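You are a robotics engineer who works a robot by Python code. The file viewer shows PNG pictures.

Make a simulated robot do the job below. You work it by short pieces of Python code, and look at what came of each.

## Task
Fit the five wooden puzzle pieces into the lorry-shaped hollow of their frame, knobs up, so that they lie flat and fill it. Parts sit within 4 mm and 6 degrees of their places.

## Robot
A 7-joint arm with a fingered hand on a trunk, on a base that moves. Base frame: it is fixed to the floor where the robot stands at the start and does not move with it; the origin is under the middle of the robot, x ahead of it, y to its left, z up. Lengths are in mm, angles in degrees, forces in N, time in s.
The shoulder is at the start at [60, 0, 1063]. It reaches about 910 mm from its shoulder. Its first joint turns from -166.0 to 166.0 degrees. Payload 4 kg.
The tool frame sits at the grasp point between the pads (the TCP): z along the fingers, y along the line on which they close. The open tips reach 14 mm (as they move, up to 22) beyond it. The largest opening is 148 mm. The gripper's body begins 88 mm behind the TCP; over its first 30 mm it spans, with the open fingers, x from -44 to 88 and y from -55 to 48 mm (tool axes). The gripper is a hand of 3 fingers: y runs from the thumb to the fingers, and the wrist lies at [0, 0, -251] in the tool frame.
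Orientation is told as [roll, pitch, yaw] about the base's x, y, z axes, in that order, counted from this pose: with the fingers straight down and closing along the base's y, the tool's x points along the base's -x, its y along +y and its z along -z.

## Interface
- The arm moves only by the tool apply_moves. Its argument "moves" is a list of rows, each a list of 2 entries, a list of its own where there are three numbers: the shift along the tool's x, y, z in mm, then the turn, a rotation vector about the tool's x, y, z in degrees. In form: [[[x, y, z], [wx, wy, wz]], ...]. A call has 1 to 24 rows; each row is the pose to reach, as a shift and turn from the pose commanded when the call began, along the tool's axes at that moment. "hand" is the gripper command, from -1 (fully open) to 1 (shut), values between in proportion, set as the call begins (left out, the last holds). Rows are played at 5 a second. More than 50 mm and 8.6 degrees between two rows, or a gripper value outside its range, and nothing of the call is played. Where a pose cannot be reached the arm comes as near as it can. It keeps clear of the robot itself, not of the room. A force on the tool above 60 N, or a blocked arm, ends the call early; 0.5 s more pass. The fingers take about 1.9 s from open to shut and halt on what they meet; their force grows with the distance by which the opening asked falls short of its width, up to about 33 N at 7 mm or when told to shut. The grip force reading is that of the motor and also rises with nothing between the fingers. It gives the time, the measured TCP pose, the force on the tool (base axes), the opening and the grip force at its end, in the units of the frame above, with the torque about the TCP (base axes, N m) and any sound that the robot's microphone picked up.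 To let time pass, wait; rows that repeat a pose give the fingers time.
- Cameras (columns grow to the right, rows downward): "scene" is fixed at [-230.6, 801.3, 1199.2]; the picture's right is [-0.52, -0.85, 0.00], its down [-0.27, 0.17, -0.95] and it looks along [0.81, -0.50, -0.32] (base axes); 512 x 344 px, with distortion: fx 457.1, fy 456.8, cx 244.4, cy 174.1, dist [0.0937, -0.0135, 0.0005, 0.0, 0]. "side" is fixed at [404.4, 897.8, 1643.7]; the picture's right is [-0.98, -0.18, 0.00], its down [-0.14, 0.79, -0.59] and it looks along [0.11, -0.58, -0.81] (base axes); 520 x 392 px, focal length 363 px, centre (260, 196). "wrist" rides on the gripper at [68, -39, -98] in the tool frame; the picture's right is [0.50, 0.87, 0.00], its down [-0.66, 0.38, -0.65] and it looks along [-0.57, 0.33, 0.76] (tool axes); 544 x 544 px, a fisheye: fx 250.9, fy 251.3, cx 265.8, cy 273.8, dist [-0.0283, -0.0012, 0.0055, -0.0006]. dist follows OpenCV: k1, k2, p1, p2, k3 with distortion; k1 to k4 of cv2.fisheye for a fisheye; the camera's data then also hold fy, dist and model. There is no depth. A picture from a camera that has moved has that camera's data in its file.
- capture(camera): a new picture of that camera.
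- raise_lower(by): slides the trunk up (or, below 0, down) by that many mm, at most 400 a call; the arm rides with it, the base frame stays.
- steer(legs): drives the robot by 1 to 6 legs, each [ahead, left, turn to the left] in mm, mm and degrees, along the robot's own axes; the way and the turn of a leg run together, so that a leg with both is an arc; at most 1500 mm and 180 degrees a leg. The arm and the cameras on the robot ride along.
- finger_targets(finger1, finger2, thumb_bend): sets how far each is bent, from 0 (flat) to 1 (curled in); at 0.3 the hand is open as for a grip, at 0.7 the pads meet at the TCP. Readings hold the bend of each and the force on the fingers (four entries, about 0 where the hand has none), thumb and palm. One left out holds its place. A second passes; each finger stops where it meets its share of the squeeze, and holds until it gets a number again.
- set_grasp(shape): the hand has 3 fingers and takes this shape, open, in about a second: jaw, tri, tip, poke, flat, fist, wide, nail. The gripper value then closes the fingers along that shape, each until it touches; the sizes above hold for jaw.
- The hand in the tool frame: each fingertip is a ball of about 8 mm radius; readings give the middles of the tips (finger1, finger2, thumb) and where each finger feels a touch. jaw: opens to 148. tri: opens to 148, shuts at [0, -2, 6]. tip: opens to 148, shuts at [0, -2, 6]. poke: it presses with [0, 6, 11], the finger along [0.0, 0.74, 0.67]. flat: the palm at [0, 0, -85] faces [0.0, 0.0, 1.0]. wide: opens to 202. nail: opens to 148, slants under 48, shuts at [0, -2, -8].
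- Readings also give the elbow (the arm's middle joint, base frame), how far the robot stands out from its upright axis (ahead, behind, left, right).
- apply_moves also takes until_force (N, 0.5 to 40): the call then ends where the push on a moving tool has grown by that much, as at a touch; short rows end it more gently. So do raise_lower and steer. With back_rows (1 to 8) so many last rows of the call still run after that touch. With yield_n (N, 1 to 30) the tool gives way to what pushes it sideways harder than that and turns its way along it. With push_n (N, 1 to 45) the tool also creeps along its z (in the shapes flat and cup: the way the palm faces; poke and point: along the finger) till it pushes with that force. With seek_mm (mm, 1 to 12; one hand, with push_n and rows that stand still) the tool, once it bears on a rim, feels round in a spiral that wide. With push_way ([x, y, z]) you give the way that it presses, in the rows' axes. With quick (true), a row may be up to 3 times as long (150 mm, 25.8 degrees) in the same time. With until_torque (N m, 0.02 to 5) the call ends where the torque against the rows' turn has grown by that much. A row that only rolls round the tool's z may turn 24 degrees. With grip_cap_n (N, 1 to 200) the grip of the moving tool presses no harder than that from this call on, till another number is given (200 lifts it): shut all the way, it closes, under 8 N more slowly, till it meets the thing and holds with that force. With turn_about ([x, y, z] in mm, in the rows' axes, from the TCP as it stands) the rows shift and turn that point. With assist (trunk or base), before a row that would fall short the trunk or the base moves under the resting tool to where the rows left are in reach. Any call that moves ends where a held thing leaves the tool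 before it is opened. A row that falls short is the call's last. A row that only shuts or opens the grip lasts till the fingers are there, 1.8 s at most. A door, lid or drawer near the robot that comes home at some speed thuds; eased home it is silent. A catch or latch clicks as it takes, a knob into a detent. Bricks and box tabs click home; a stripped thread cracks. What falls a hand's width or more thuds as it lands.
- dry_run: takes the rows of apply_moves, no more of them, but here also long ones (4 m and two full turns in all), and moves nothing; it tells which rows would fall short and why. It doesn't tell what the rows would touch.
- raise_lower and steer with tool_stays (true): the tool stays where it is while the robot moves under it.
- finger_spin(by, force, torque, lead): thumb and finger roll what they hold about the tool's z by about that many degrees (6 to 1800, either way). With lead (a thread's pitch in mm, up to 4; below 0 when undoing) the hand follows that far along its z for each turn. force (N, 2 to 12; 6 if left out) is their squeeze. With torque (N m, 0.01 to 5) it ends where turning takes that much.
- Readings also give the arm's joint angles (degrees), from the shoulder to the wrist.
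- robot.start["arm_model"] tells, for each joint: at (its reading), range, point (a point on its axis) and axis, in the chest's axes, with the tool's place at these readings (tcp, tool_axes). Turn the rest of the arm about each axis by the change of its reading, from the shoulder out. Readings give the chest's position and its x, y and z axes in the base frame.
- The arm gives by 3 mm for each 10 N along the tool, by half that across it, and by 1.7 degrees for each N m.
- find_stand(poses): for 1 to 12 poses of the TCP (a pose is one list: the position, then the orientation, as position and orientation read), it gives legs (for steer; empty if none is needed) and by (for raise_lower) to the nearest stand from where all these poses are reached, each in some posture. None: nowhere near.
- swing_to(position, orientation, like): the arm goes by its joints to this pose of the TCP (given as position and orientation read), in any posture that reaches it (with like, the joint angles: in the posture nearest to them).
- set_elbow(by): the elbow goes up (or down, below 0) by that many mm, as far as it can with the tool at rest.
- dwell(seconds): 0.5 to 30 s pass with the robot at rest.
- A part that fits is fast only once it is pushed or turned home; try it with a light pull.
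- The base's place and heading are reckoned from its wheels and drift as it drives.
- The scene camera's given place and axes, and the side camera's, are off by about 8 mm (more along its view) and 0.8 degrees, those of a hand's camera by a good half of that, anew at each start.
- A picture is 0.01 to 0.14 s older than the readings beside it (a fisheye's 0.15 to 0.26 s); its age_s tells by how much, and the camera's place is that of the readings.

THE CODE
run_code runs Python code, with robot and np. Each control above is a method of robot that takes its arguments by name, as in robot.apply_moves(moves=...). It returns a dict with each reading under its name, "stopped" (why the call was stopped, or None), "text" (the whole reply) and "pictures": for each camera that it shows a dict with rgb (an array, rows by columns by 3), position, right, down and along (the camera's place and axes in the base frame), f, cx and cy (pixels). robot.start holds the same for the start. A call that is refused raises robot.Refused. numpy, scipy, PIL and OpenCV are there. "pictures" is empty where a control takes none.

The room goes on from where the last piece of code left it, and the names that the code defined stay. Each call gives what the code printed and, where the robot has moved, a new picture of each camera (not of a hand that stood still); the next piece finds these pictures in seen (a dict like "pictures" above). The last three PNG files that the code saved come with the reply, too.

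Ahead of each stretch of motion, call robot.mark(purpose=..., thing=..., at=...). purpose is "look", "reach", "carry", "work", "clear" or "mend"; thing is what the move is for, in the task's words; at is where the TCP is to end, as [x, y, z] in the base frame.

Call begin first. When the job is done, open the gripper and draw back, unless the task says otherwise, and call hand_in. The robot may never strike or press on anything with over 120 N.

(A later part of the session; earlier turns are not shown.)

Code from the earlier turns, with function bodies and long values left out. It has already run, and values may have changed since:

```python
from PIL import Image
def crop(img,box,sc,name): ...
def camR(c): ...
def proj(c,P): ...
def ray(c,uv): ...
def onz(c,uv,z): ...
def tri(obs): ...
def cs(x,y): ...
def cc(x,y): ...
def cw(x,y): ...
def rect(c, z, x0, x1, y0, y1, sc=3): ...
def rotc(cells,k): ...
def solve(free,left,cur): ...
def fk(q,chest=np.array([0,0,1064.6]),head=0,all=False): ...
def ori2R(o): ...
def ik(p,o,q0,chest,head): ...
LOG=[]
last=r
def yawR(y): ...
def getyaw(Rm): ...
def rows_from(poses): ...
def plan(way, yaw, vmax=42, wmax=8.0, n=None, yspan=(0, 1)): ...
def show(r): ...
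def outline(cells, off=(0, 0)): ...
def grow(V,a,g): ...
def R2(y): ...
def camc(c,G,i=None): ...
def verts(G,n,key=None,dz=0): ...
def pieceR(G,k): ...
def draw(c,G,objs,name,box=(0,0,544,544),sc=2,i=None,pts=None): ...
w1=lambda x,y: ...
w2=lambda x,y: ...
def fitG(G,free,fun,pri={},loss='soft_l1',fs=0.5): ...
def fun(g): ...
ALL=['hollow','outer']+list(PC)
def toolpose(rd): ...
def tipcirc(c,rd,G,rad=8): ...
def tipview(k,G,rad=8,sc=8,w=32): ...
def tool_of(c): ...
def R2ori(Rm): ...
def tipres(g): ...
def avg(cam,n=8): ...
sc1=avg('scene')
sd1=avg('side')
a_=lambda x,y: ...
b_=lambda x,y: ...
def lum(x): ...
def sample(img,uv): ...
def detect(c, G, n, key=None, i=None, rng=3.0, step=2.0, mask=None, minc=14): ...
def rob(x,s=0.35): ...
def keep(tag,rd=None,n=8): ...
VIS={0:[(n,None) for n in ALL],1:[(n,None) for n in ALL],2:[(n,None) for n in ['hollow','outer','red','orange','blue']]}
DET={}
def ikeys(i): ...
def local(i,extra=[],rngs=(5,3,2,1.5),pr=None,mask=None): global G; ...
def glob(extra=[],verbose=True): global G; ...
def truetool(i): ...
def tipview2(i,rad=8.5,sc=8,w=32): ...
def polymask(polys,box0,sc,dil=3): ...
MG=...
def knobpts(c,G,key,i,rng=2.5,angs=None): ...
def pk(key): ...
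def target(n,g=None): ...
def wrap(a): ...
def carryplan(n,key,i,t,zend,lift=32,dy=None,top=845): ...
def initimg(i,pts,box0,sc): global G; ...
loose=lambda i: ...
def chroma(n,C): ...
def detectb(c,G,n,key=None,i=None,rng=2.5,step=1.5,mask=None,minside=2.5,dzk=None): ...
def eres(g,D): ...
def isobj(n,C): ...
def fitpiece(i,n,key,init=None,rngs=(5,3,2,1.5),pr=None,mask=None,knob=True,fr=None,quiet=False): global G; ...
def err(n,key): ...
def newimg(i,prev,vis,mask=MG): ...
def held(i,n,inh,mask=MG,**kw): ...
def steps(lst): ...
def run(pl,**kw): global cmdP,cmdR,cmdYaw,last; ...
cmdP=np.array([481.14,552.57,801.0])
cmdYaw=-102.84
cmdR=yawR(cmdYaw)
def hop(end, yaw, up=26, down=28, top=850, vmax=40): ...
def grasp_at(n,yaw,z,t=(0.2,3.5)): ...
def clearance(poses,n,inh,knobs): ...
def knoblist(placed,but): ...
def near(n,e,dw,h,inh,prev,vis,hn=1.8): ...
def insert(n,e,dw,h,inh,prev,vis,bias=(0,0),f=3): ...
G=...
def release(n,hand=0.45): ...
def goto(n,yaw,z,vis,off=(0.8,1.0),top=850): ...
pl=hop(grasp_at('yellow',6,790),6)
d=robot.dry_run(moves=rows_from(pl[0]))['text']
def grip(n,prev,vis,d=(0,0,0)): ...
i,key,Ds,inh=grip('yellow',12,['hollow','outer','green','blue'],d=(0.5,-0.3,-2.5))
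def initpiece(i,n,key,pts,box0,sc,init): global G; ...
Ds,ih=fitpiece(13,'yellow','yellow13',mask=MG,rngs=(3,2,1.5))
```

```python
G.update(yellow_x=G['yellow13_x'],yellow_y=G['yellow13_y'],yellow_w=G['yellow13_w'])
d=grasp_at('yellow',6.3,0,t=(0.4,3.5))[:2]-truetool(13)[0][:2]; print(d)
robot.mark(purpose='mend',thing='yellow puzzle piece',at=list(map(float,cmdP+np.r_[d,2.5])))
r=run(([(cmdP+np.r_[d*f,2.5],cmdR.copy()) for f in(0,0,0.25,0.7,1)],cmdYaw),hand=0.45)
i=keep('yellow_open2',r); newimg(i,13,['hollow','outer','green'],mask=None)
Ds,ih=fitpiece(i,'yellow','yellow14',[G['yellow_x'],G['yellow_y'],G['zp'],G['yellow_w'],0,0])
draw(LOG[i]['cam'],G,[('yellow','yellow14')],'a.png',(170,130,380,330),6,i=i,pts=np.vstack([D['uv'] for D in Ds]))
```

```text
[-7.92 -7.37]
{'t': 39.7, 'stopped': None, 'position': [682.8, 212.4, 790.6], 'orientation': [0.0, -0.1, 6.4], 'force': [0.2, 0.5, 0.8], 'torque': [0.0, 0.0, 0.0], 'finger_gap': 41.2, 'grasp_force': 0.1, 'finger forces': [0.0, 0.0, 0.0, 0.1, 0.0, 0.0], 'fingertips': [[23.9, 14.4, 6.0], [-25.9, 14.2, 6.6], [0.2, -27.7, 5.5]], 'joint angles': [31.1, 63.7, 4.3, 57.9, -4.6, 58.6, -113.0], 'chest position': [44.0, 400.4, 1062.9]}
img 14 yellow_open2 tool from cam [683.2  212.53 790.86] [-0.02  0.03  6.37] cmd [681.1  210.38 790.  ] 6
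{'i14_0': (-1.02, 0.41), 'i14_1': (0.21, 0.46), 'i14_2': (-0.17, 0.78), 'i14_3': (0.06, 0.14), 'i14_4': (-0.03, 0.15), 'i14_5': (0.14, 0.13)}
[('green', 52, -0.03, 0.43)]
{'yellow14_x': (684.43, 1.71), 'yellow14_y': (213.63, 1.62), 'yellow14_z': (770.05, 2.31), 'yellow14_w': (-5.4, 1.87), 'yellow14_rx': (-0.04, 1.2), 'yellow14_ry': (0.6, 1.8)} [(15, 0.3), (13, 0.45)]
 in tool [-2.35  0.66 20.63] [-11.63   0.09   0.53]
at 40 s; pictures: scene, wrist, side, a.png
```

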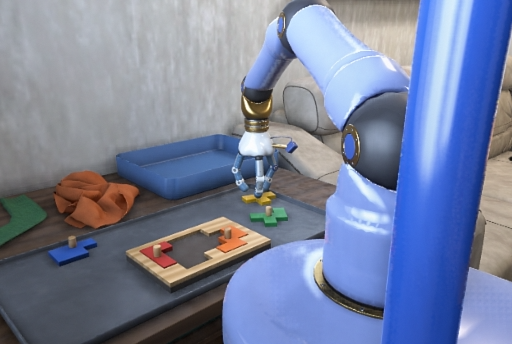

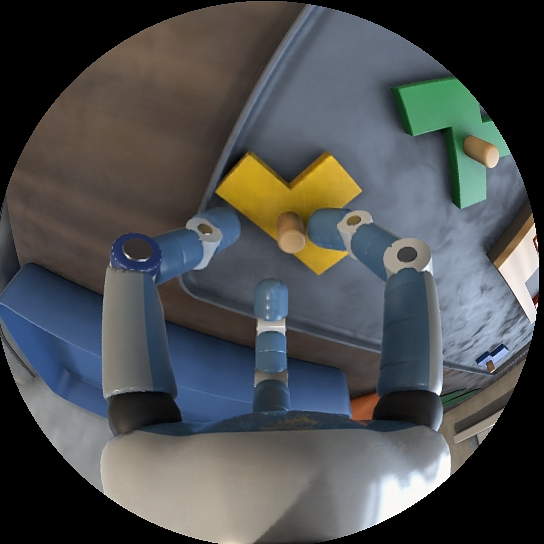

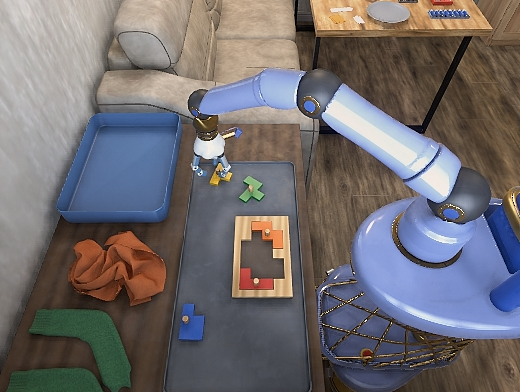

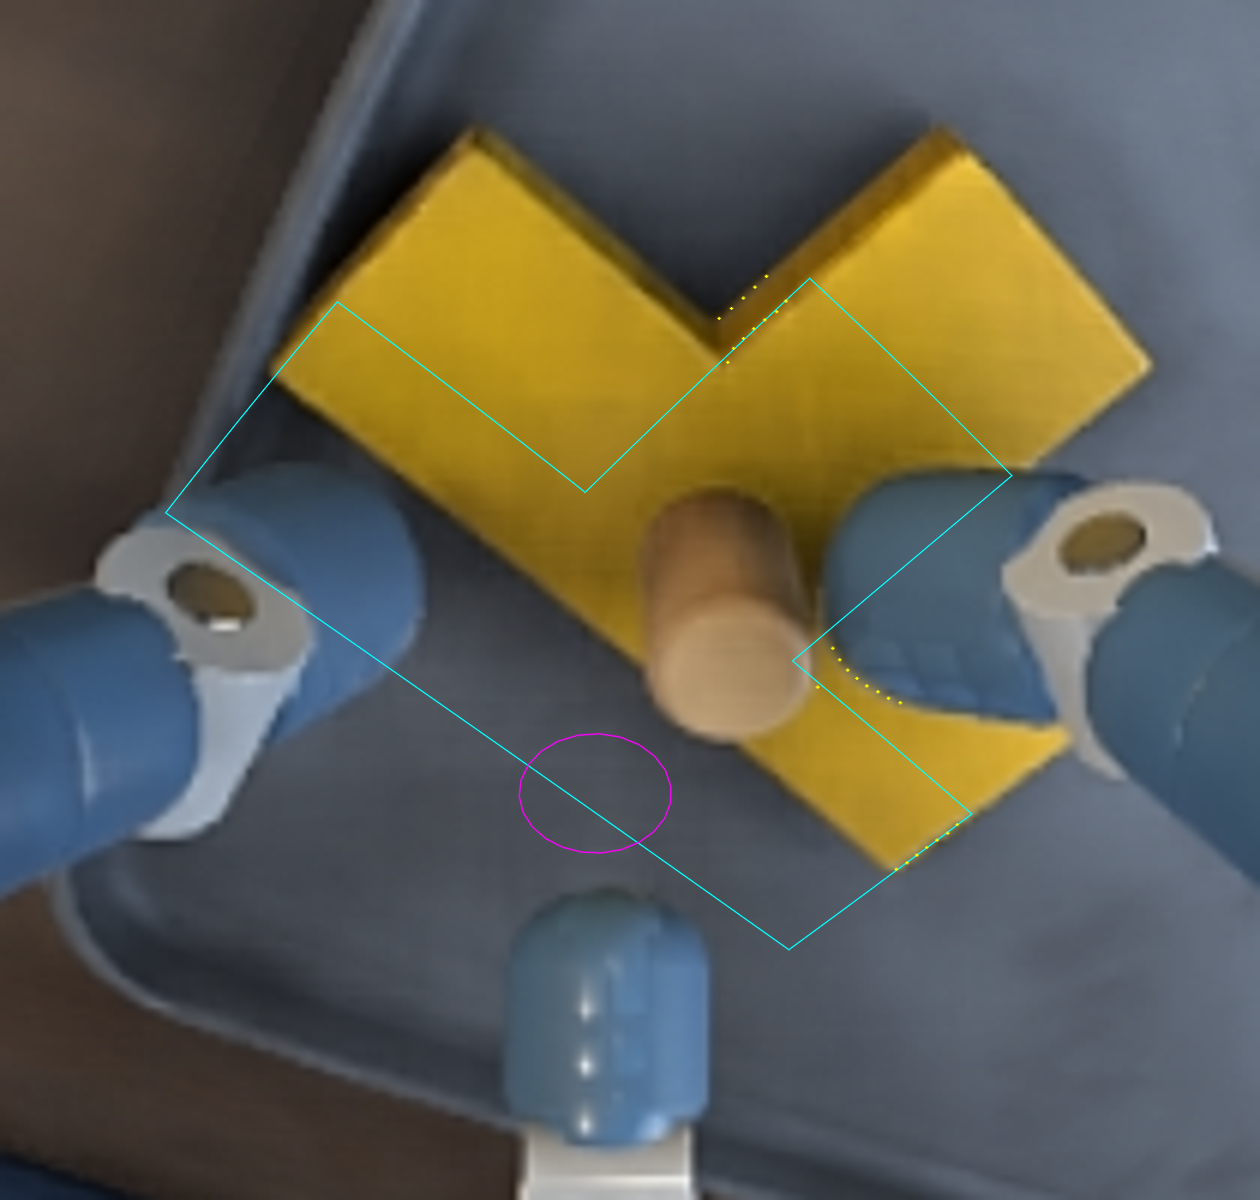

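```python
initpiece(14,'yellow','yellow14',[(270,370),(725,365),(965,150),(1153,365),(893,872)],(170,130),6,[670,216,G['zp'],-9,0,0])
Ds,ih=fitpiece(14,'yellow','yellow14',rngs=(3,2,1.5))
draw(LOG[14]['cam'],G,[('yellow','yellow14')],'a.png',(170,130,380,330),6,i=14,pts=np.vstack([D['uv'] for D in Ds]))
crop(avg('scene')['rgb'],(215,160,305,230),12,'b.png')
```

```text
[-0.5  0.3 -0.5 -0.3  0.4 -0.5  0.6  0.4  0.2  0.6]
{'yellow14_x': (667.36, 0.06), 'yellow14_y': (214.51, 0.09), 'yellow14_z': (771.41, 0.14), 'yellow14_w': (-6.88, 0.09), 'yellow14_rx': (-0.08, 0.17), 'yellow14_ry': (0.26, 0.25)} [(143, 0.27), (30, 0.02), (11, 0.32)]
 in tool [14.52  3.39 19.29] [-13.11   0.02   0.2 ]
at 40 s; pictures: a.png, b.png
```

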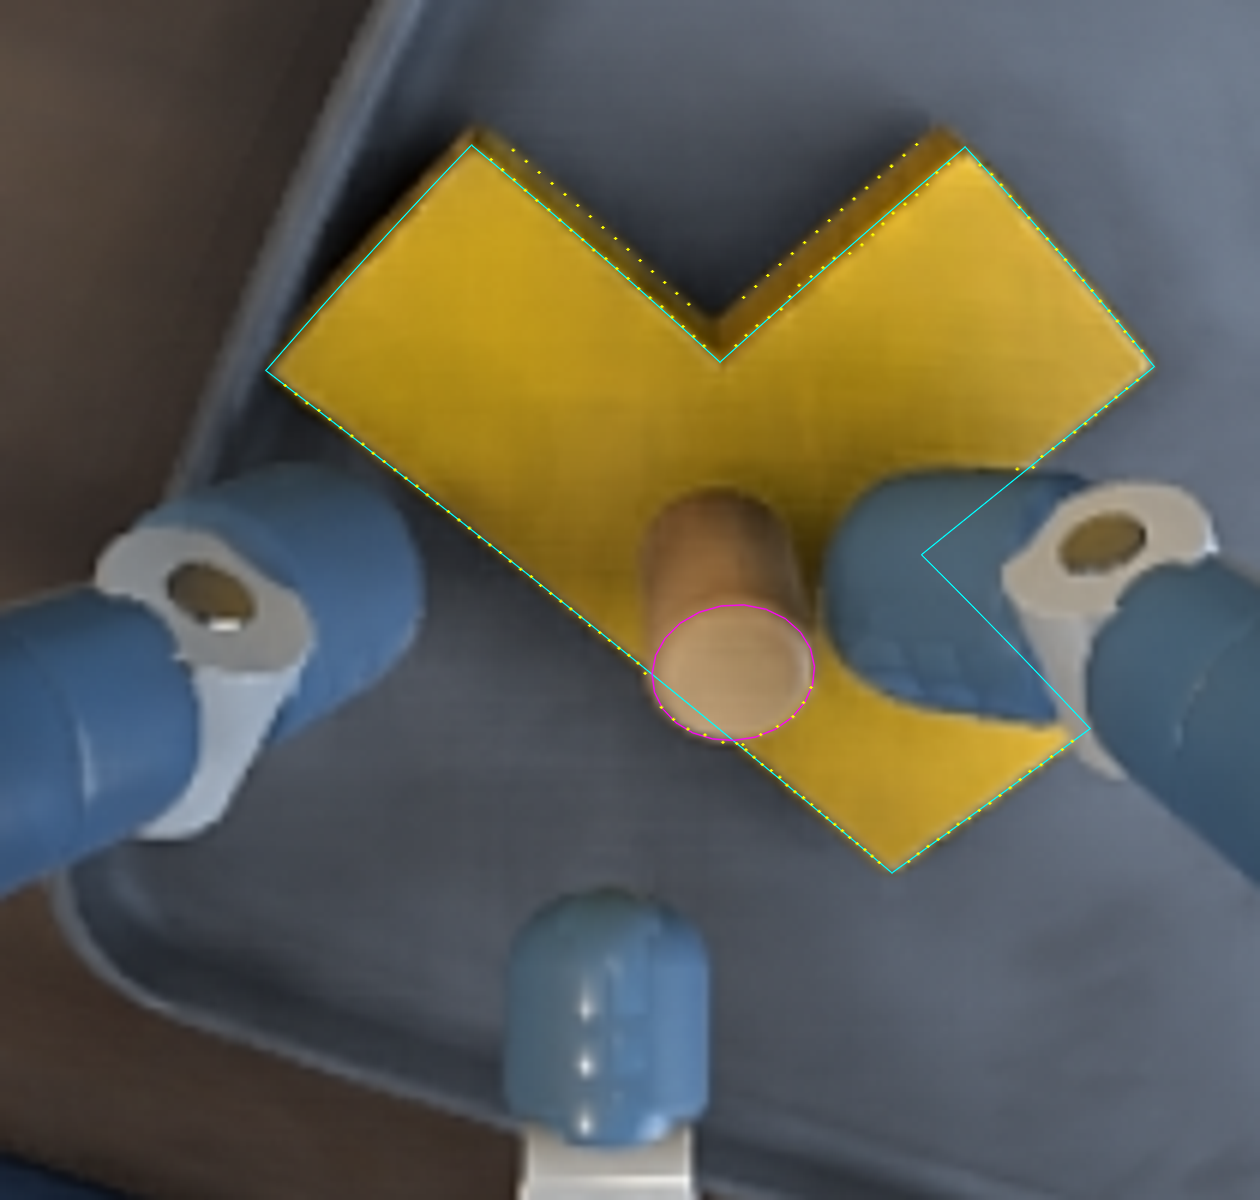

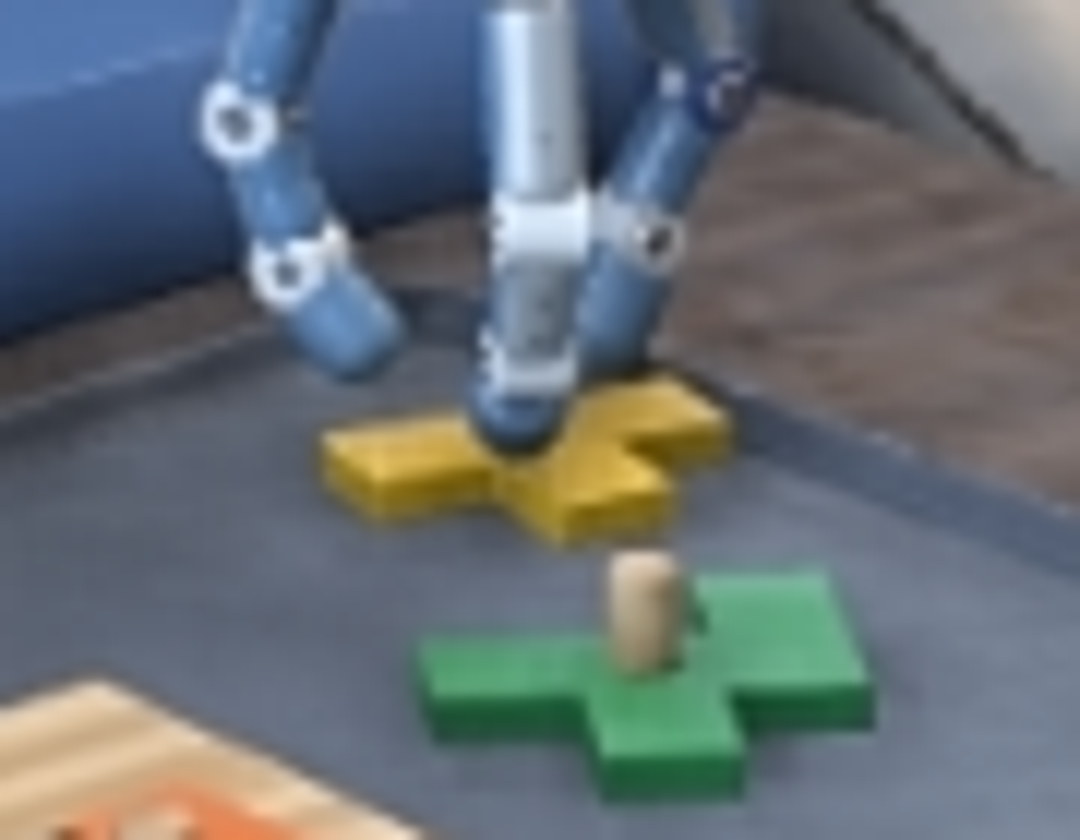

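```python
G.update(yellow_x=G['yellow14_x'],yellow_y=G['yellow14_y'],yellow_w=G['yellow14_w'])
d=grasp_at('yellow',6.3,0,t=(0.4,3.5))[:2]-truetool(14)[0][:2]; print(d)
robot.mark(purpose='mend',thing='yellow puzzle piece',at=list(map(float,cmdP+np.r_[d,0])))
r=run(([(cmdP+np.r_[d*f,0],cmdR.copy()) for f in(0.35,0.8,1)],cmdYaw))
i=keep('yellow_open3',r); newimg(i,14,['hollow','outer','green'],mask=None)
Ds,ih=fitpiece(i,'yellow','yellow15',[G['yellow_x'],G['yellow_y'],G['zp'],G['yellow_w'],0,0])
if np.hypot(ih[0][0]-.4,ih[0][1]-3.5)<3 and 18.3<ih[0][2]<21:
    i,key,Ds,inh=grip('yellow',i,['hollow','outer','green'])
else: key='yellow15'
draw(LOG[i]['cam'],G,[('yellow',key)],'a.png',(170,130,380,330),6,i=i,pts=np.vstack([D['uv'] for D in Ds]))
```

```text
[-14.04  -1.67]
{'t': 40.6, 'stopped': None, 'position': [666.9, 210.7, 790.9], 'orientation': [-0.1, -0.1, 6.4], 'force': [0.0, 0.0, -0.4], 'torque': [0.02, -0.04, 0.03], 'finger_gap': 41.2, 'grasp_force': 0.0, 'finger forces': [0.0, 0.0, 0.0, 0.0, 0.0, 0.0], 'fingertips': [[23.9, 14.4, 6.0], [-25.9, 14.2, 6.6], [0.2, -27.7, 5.5]], 'joint angles': [32.0, 61.0, 4.4, 63.3, -4.7, 55.8, -113.4], 'chest position': [44.0, 400.4, 1062.9]}
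img 15 yellow_open3 tool from cam [669.46 209.9  789.83] [-0.03  0.13  6.46] cmd [667.06 208.71 790.  ] 6
{'i15_0': (-1.73, 0.34), 'i15_1': (0.95, 0.25), 'i15_2': (0.44, 0.59), 'i15_3': (0.24, 0.13), 'i15_4': (-0.06, 0.14), 'i15_5': (0.1, 0.1)}
[('outer', 7, 0.26, 0.03), ('green', 67, 0.19, 0.41)]
{'yellow15_x': (667.51, 0.13), 'yellow15_y': (214.52, 0.14), 'yellow15_z': (771.35, 0.26), 'yellow15_w': (-6.84, 0.1), 'yellow15_rx': (-0.25, 0.21), 'yellow15_ry': (0.01, 0.29)} [(101, 0.29), (40, 0.27), (11, 0.14)]
 in tool [-0.25  3.77 18.9 ] [-13.19   0.01  -0.17]
{'t': 42.8, 'stopped': None, 'position': [669.1, 211.1, 792.0], 'orientation': [0.0, 0.0, 6.4], 'force': [-1.2, 1.9, 0.1], 'torque': [0.03, 0.01, -0.01], 'finger_gap': 8.5, 'grasp_force': 12.0, 'finger forces': [12.5, 12.0, 0.0, 0.0, 8.6, 0.1], 'fingertips': [[10.9, 5.1, 5.9], [-11.1, 6.0, 6.4], [-0.7, -10.4, 4.5]], 'joint angles': [31.9, 61.1, 4.4, 63.3, -4.7, 55.9, -113.4], 'chest position': [44.0, 400.5, 1062.9]}
  > mean force: [-0.14, 0.25, 0.05]
  > touch: [[7.1, 4.1, 6.8], [-6.1, 3.3, 5.6], [-0.6, -4.7, 4.8]]
img 16 yellow_grip tool from cam [668.32 210.03 791.44] [-0.02  0.12  6.38] cmd [667.06 208.71 790.  ] 6
{'i16_0': (-1.03, 0.34), 'i16_1': (0.96, 0.31), 'i16_2': (0.16, 0.55), 'i16_3': (0.16, 0.13), 'i16_4': (-0.07, 0.14), 'i16_5': (0.08, 0.1)}
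[('outer', 2, 0.83, 0.01), ('green', 71, 0.16, 0.44)]
{'yellow16_x': (666.39, 0.14), 'yellow16_y': (213.63, 0.13), 'yellow16_z': (772.61, 0.26), 'yellow16_w': (-5.74, 0.13), 'yellow16_rx': (-0.05, 0.2), 'yellow16_ry': (0.64, 0.3)} [(76, 0.15), (30, 0.08), (11, 0.14)]
 in tool [ 0.53  2.77 18.98] [-12.04   0.19   0.43]
771.7400728594165 [667.29 211.   791.6 ]
at 43 s; pictures: scene, wrist, side, a.png
```

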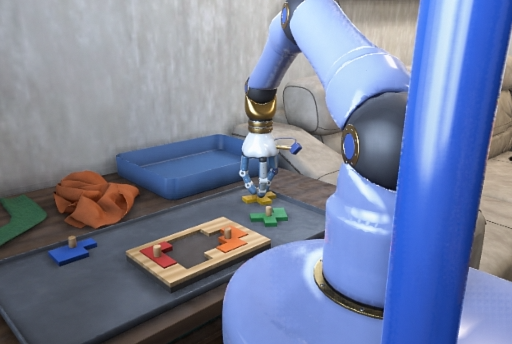

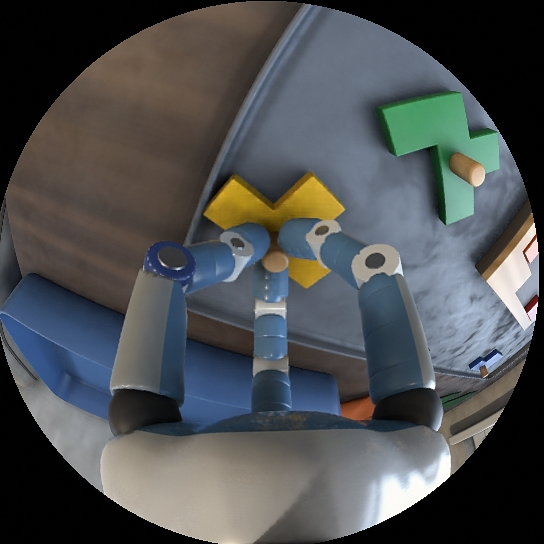

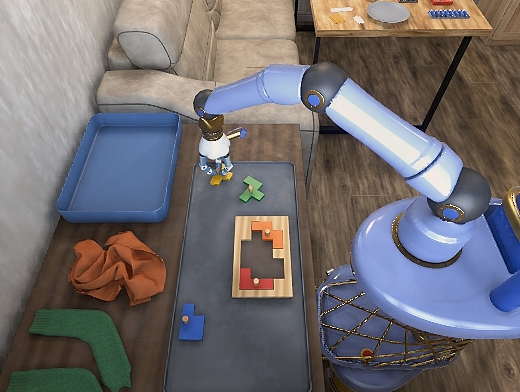

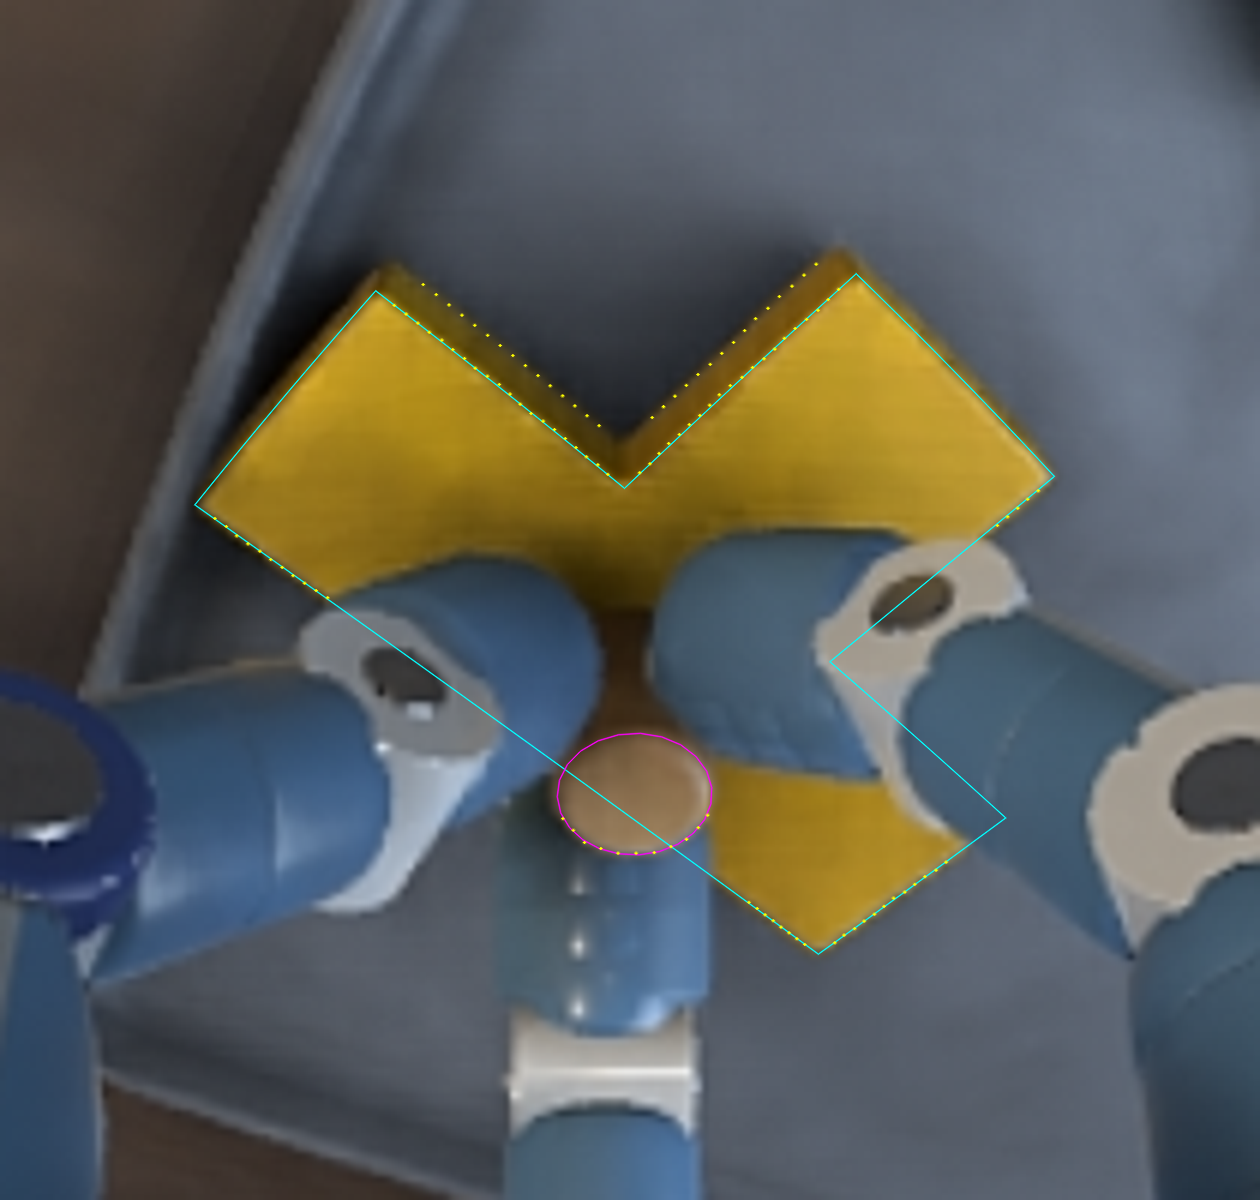

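```python
def shiftend(pl,d):
    poses,yaw=pl; N=len(poses)
    return [(p+np.r_[d,0]*max(0,(j-2)/(N-3)),Rm) for j,(p,Rm) in enumerate(poses)],yaw
pl=shiftend(carryplan('yellow','yellow16',16,inh[0],816,top=865),np.array([-1.0,-2.5]))
w,wf=clearance(pl[0],'yellow',inh,knoblist(['red','orange'],'yellow')); d=robot.dry_run(moves=rows_from(pl[0]))['text']; print(len(pl[0]),pl[0][-1][0],pl[1],d)
if w>6 and wf>1 and d.startswith('every'):
    robot.mark(purpose='carry',thing='yellow puzzle piece',at=list(map(float,np.r_[pl[0][-1][0][:2],804])))
    r=run(pl)
    i=keep('yellow_above',r)
    newimg(i,None,['hollow','outer'])
    key,Ds,inh2=held(i,'yellow',inh,rngs=(3,2,1.5)); e,dw,h=err('yellow',key); print(truetool(i)[0])
    draw(LOG[i]['cam'],G,ALL[:2]+[('yellow',key)],'a.png',(110,100,430,400),5,i=i,pts=np.vstack([D['uv'] for D in Ds+DET[i]]))
```

```text
clear of knobs 9.9 of frame+pieces 2.4
24 [492.82 497.66 816.  ] -158.16528395358165 every row is in reach
fingertips at the last pose, as now bent (base frame): [[505.0, 498.0, 811.0], [485.0, 488.0, 811.0], [489.0, 508.0, 812.0]]
{'t': 48.0, 'stopped': None, 'position': [494.7, 496.8, 816.6], 'orientation': [0.2, -0.2, -158.1], 'force': [-0.6, -0.6, -0.4], 'torque': [-0.02, 0.02, -0.02], 'finger_gap': 8.2, 'grasp_force': 12.3, 'finger forces': [13.0, 13.2, 0.0, 0.0, 8.5, 0.0], 'fingertips': [[11.0, 5.3, 5.9], [-11.1, 6.0, 6.4], [0.4, -10.1, 4.6]], 'joint angles': [-29.3, 36.2, -32.4, 118.3, 33.4, 34.8, 52.2], 'chest position': [43.6, 398.8, 1063.0]}
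  > touch: [[6.4, 3.4, 6.4], [-6.1, 4.4, 5.9], [0.4, -5.7, 5.3]]
img 17 yellow_above tool from cam [495.26 498.39 816.55] [   0.07   -0.09 -158.2 ] cmd [492.82 497.66 816.  ] -158.17
{'i17_0': (-3.74, 0.16), 'i17_1': (4.23, 0.15), 'i17_2': (1.31, 0.18), 'i17_3': (0.02, 0.05), 'i17_4': (0.07, 0.07), 'i17_5': (-1.88, 0.02)}
[('hollow', 115, 0.07, 0.31), ('outer', 280, 0.02, 0.13)]
{'yellow17_x': (495.19, 0.11), 'yellow17_y': (498.56, 0.17), 'yellow17_z': (799.18, 0.27), 'yellow17_w': (-167.07, 0.13), 'yellow17_rx': (2.55, 0.2), 'yellow17_ry': (1.41, 0.32)} [(76, 0.16), (30, 0.15), (11, 0.29)]
 in tool [ 1.74  5.16 18.7 ] [-10.78  -3.01  -0.23]
yellow needs [ 0.38 -1.18] yaw -2.83 | frame axes [ 0.16 -1.22] | underside above rim 6.72 corners 4.52 8.92
[491.52 502.62 817.87]
at 48 s; pictures: scene, wrist, side, a.png
```

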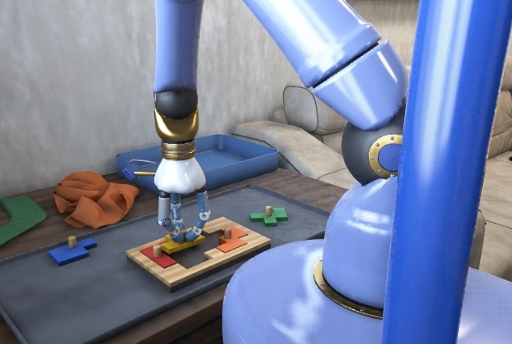

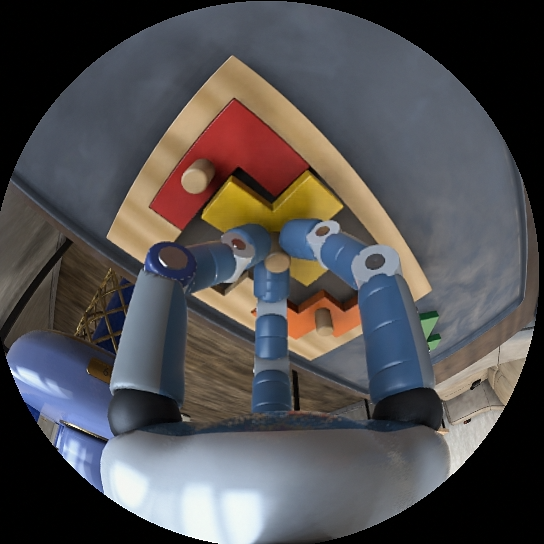

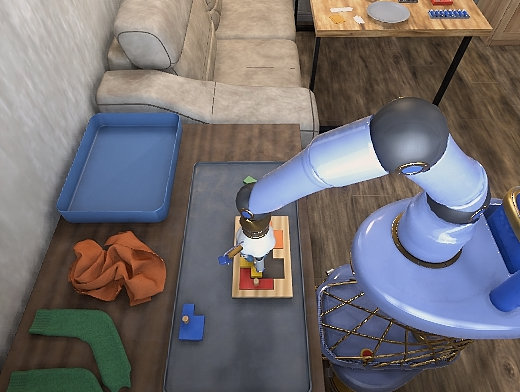

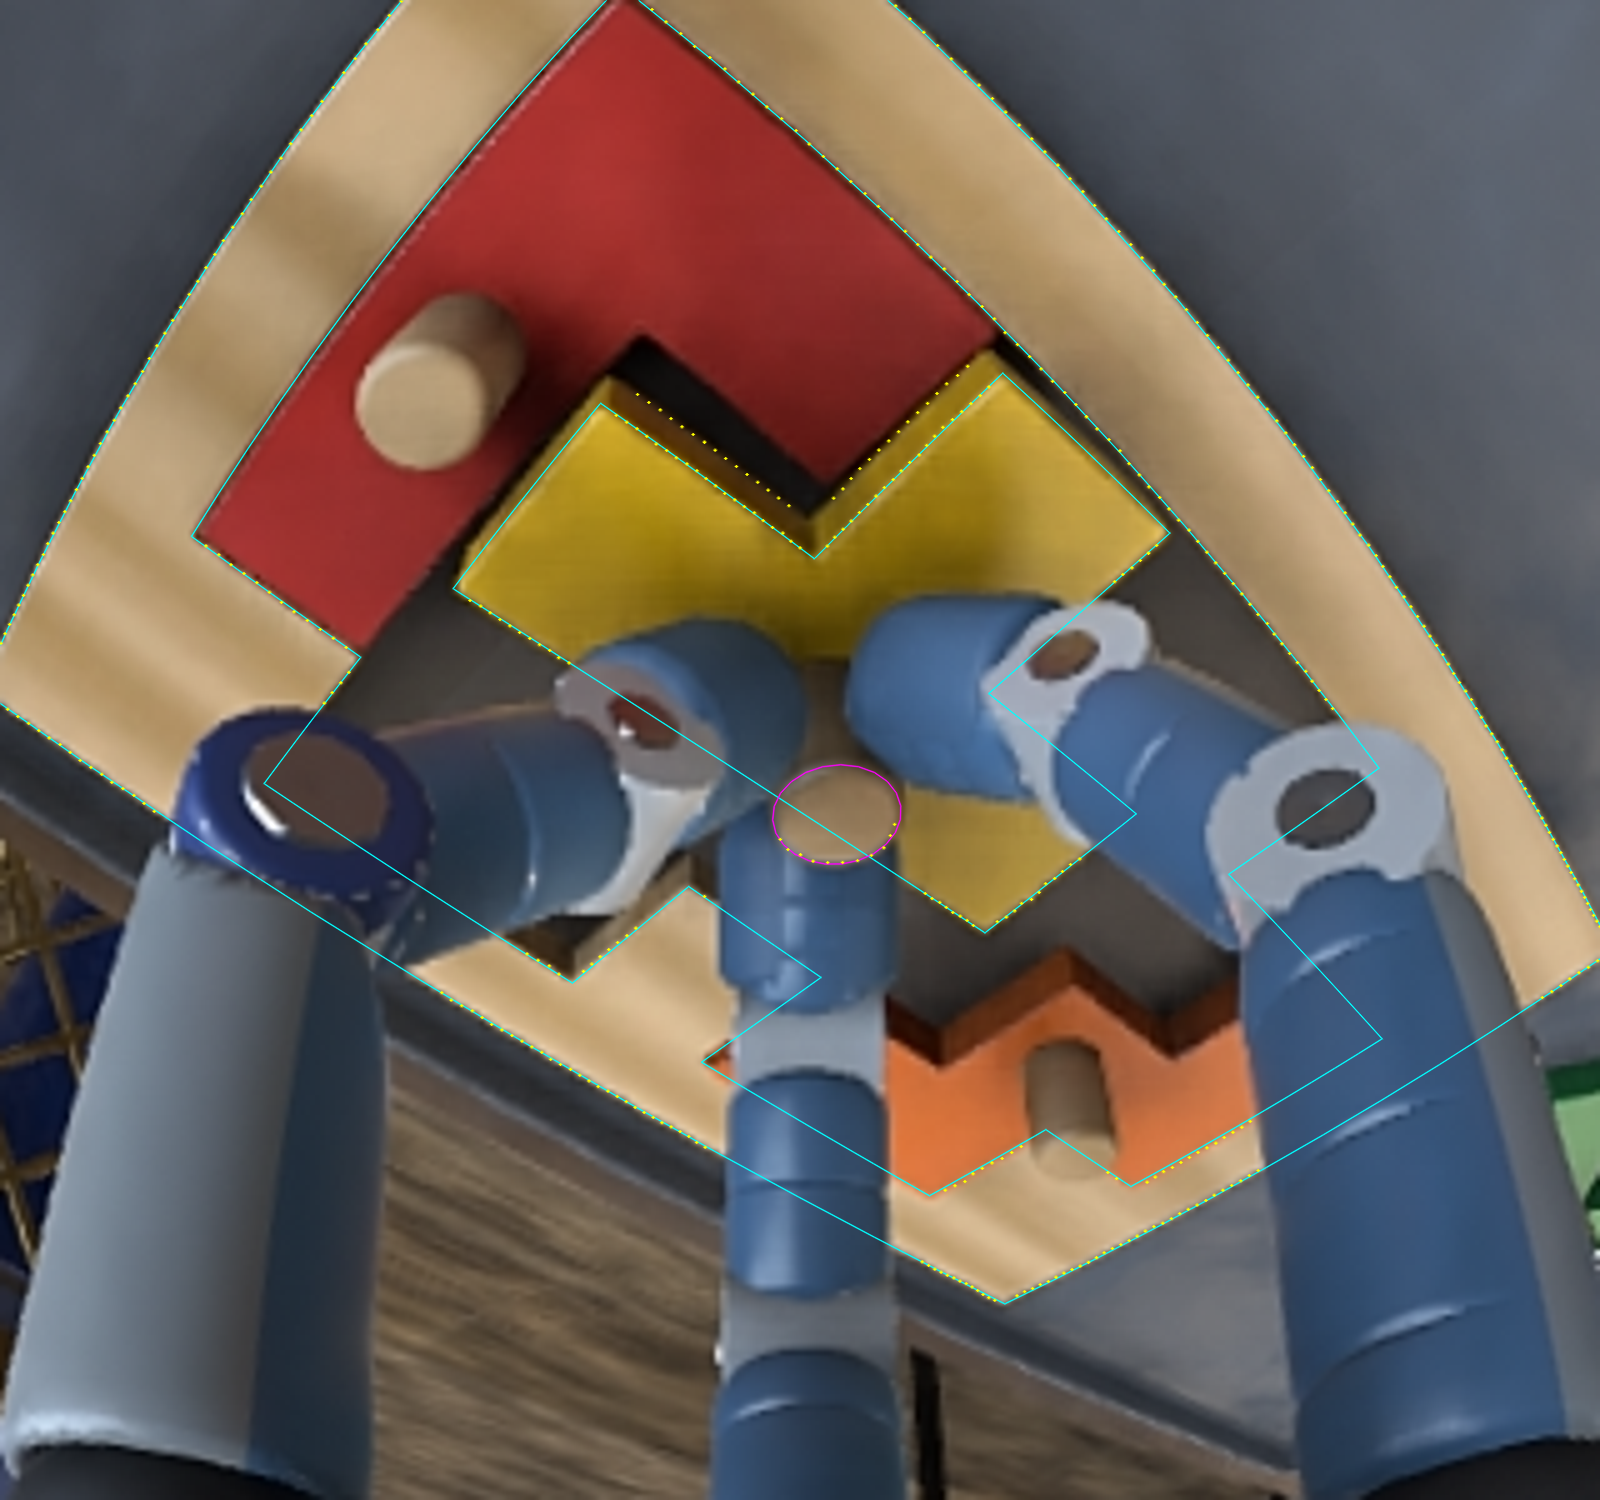

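```python
print(last['text'])
for k in (9,12,16): print({a:LOG[k]['rd'][a] for a in('robot x, y, heading','chest axes','elbow')})
sc3=avg('scene'); sd3=avg('side')
def blend(a,b,box,sc):
    A=np.array(Image.fromarray(a['rgb']).crop(box).resize(((box[2]-box[0])*sc,(box[3]-box[1])*sc),Image.BICUBIC)); B=np.array(Image.fromarray(b['rgb']).crop(box).resize(((box[2]-box[0])*sc,(box[3]-box[1])*sc),Image.BICUBIC))
    return np.dstack([A[...,1],B[...,1],B[...,1]])
Image.fromarray(blend(sc1,sc3,(0,130,512,344),3)).save('a.png'); Image.fromarray(blend(sd1,sd3,(160,100,520,392),4)).save('b.png')
```

```text
t: 48.0
position: [494.7, 496.8, 816.6]
orientation: [0.2, -0.2, -158.1]
force: [-0.6, -0.6, -0.4]
torque: [-0.02, 0.02, -0.02]
finger_gap: 8.2
grasp_force: 12.3
shape: jaw
bend: [0.67, 0.67, 0.68]
finger forces: [13.0, 13.2, 0.0, 0.0, 8.5, 0.0]
fingertips: [[11.0, 5.3, 5.9], [-11.1, 6.0, 6.4], [0.4, -10.1, 4.6]]
touch: [[6.4, 3.4, 6.4], [-6.1, 4.4, 5.9], [0.4, -5.7, 5.3]]
joint angles: [-29.3, 36.2, -32.4, 118.3, 33.4, 34.8, 52.2]
elbow: [288.2, 534.3, 1317.5]
joints allow a turn about the tool's z of: [150.0, -310.0]
trunk travel left (down, up): [-498.0, 92.0]
robot x, y, heading: [46.1, 405.9, 10.2]
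stands out: [546.0, 319.0, 342.0, 296.0]
chest position: [43.6, 398.8, 1063.0]
chest axes: [[0.9842, 0.1773, -0.0003], [-0.1773, 0.9842, -0.0001], [0.0002, 0.0002, 1.0]]
{'robot x, y, heading': [46.1, 405.9, 10.2], 'chest axes': [[0.9842, 0.1773, 0.0], [-0.1773, 0.9842, -0.0001], [0.0, 0.0001, 1.0]], 'elbow': [302.1, 398.5, 1335.8]}
{'robot x, y, heading': [46.1, 405.9, 10.2], 'chest axes': [[0.9842, 0.1773, 0.0], [-0.1773, 0.9842, 0.0], [0.0, 0.0, 1.0]], 'elbow': [405.2, 301.5, 1175.8]}
{'robot x, y, heading': [46.1, 405.9, 10.2], 'chest axes': [[0.9841, 0.1774, -0.0001], [-0.1774, 0.9841, -0.0001], [0.0001, 0.0001, 1.0]], 'elbow': [393.8, 296.2, 1194.1]}
at 48 s; pictures: a.png, b.png
```

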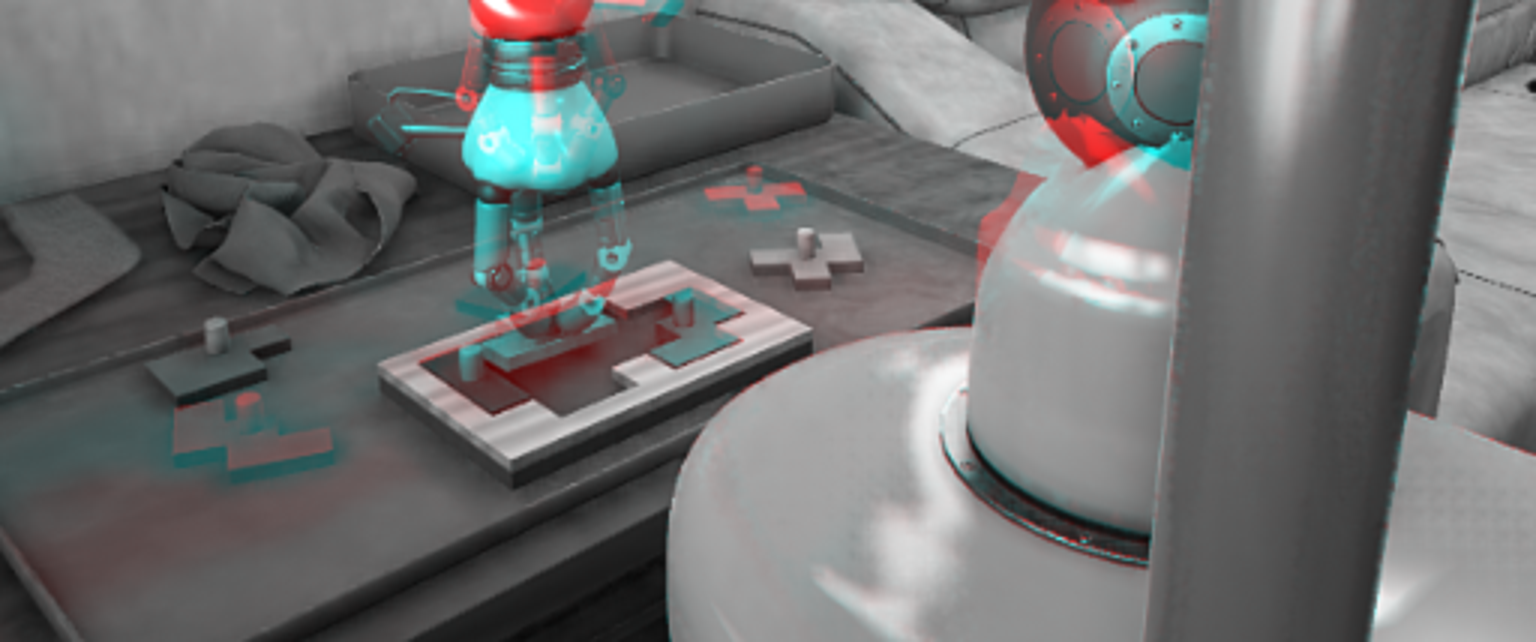

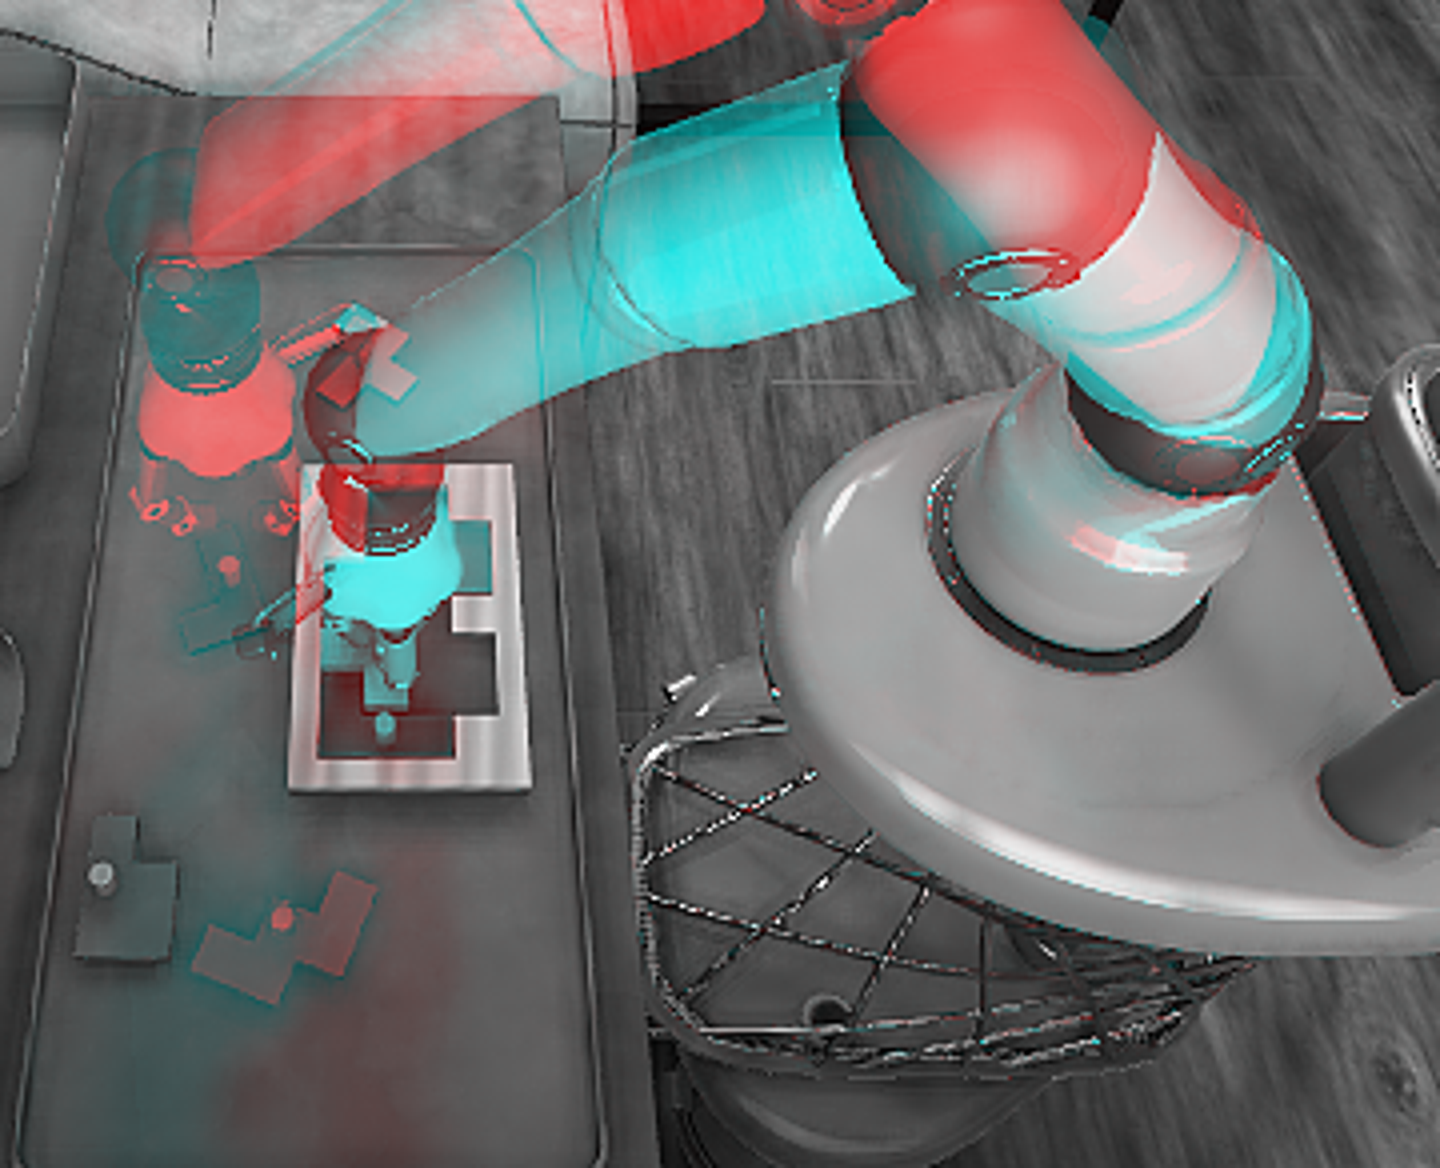

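```python
i=keep('yellow_above2',last)
print(np.abs(LOG[i]['cam']['rgbf']-LOG[17]['cam']['rgbf']).mean())
for k in range(6): G[f'i{i}_{k}']=G[f'i17_{k}']
VIS[i]=[('hollow',None),('outer',None)]
local(i,mask=MG,pr={k:(6 if j<3 else 2) for j,k in enumerate(ikeys(i))})
key,Ds,inh2=held(i,'yellow',inh2,rngs=(3,2,1.5)); e,dw,h=err('yellow',key); print(truetool(i)[0],R2ori(truetool(i)[1]))
Image.fromarray(np.hstack([blend(LOG[16]['cam'],LOG[i]['cam'],(90,150,450,480),3)])).save('a.png')
crop(sc3['rgb'],(115,195,285,300),8,'b.png')
```

```text
img 18 yellow_above2 tool from cam [495.26 498.39 816.55] [   0.07   -0.09 -158.2 ] cmd [492.82 497.66 816.  ] -158.17
0.9381362580648068
{'i18_0': (-3.75, 0.18), 'i18_1': (4.39, 0.17), 'i18_2': (1.19, 0.21), 'i18_3': (0.06, 0.05), 'i18_4': (0.04, 0.08), 'i18_5': (-1.93, 0.02)}
[('hollow', 115, 0.08, 0.32), ('outer', 279, 0.01, 0.12)]
{'yellow18_x': (495.19, 0.11), 'yellow18_y': (498.6, 0.17), 'yellow18_z': (799.12, 0.27), 'yellow18_w': (-167.02, 0.13), 'yellow18_rx': (2.51, 0.2), 'yellow18_ry': (1.42, 0.32)} [(76, 0.16), (30, 0.15), (11, 0.28)]
 in tool [ 1.71  5.25 18.64] [-10.78  -3.01  -0.22]
yellow needs [ 0.38 -1.22] yaw -2.88 | frame axes [ 0.16 -1.26] | underside above rim 6.66 corners 4.48 8.84
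[491.51 502.78 817.75] [   0.14   -0.07 -156.27]
at 48 s; pictures: a.png, b.png
```

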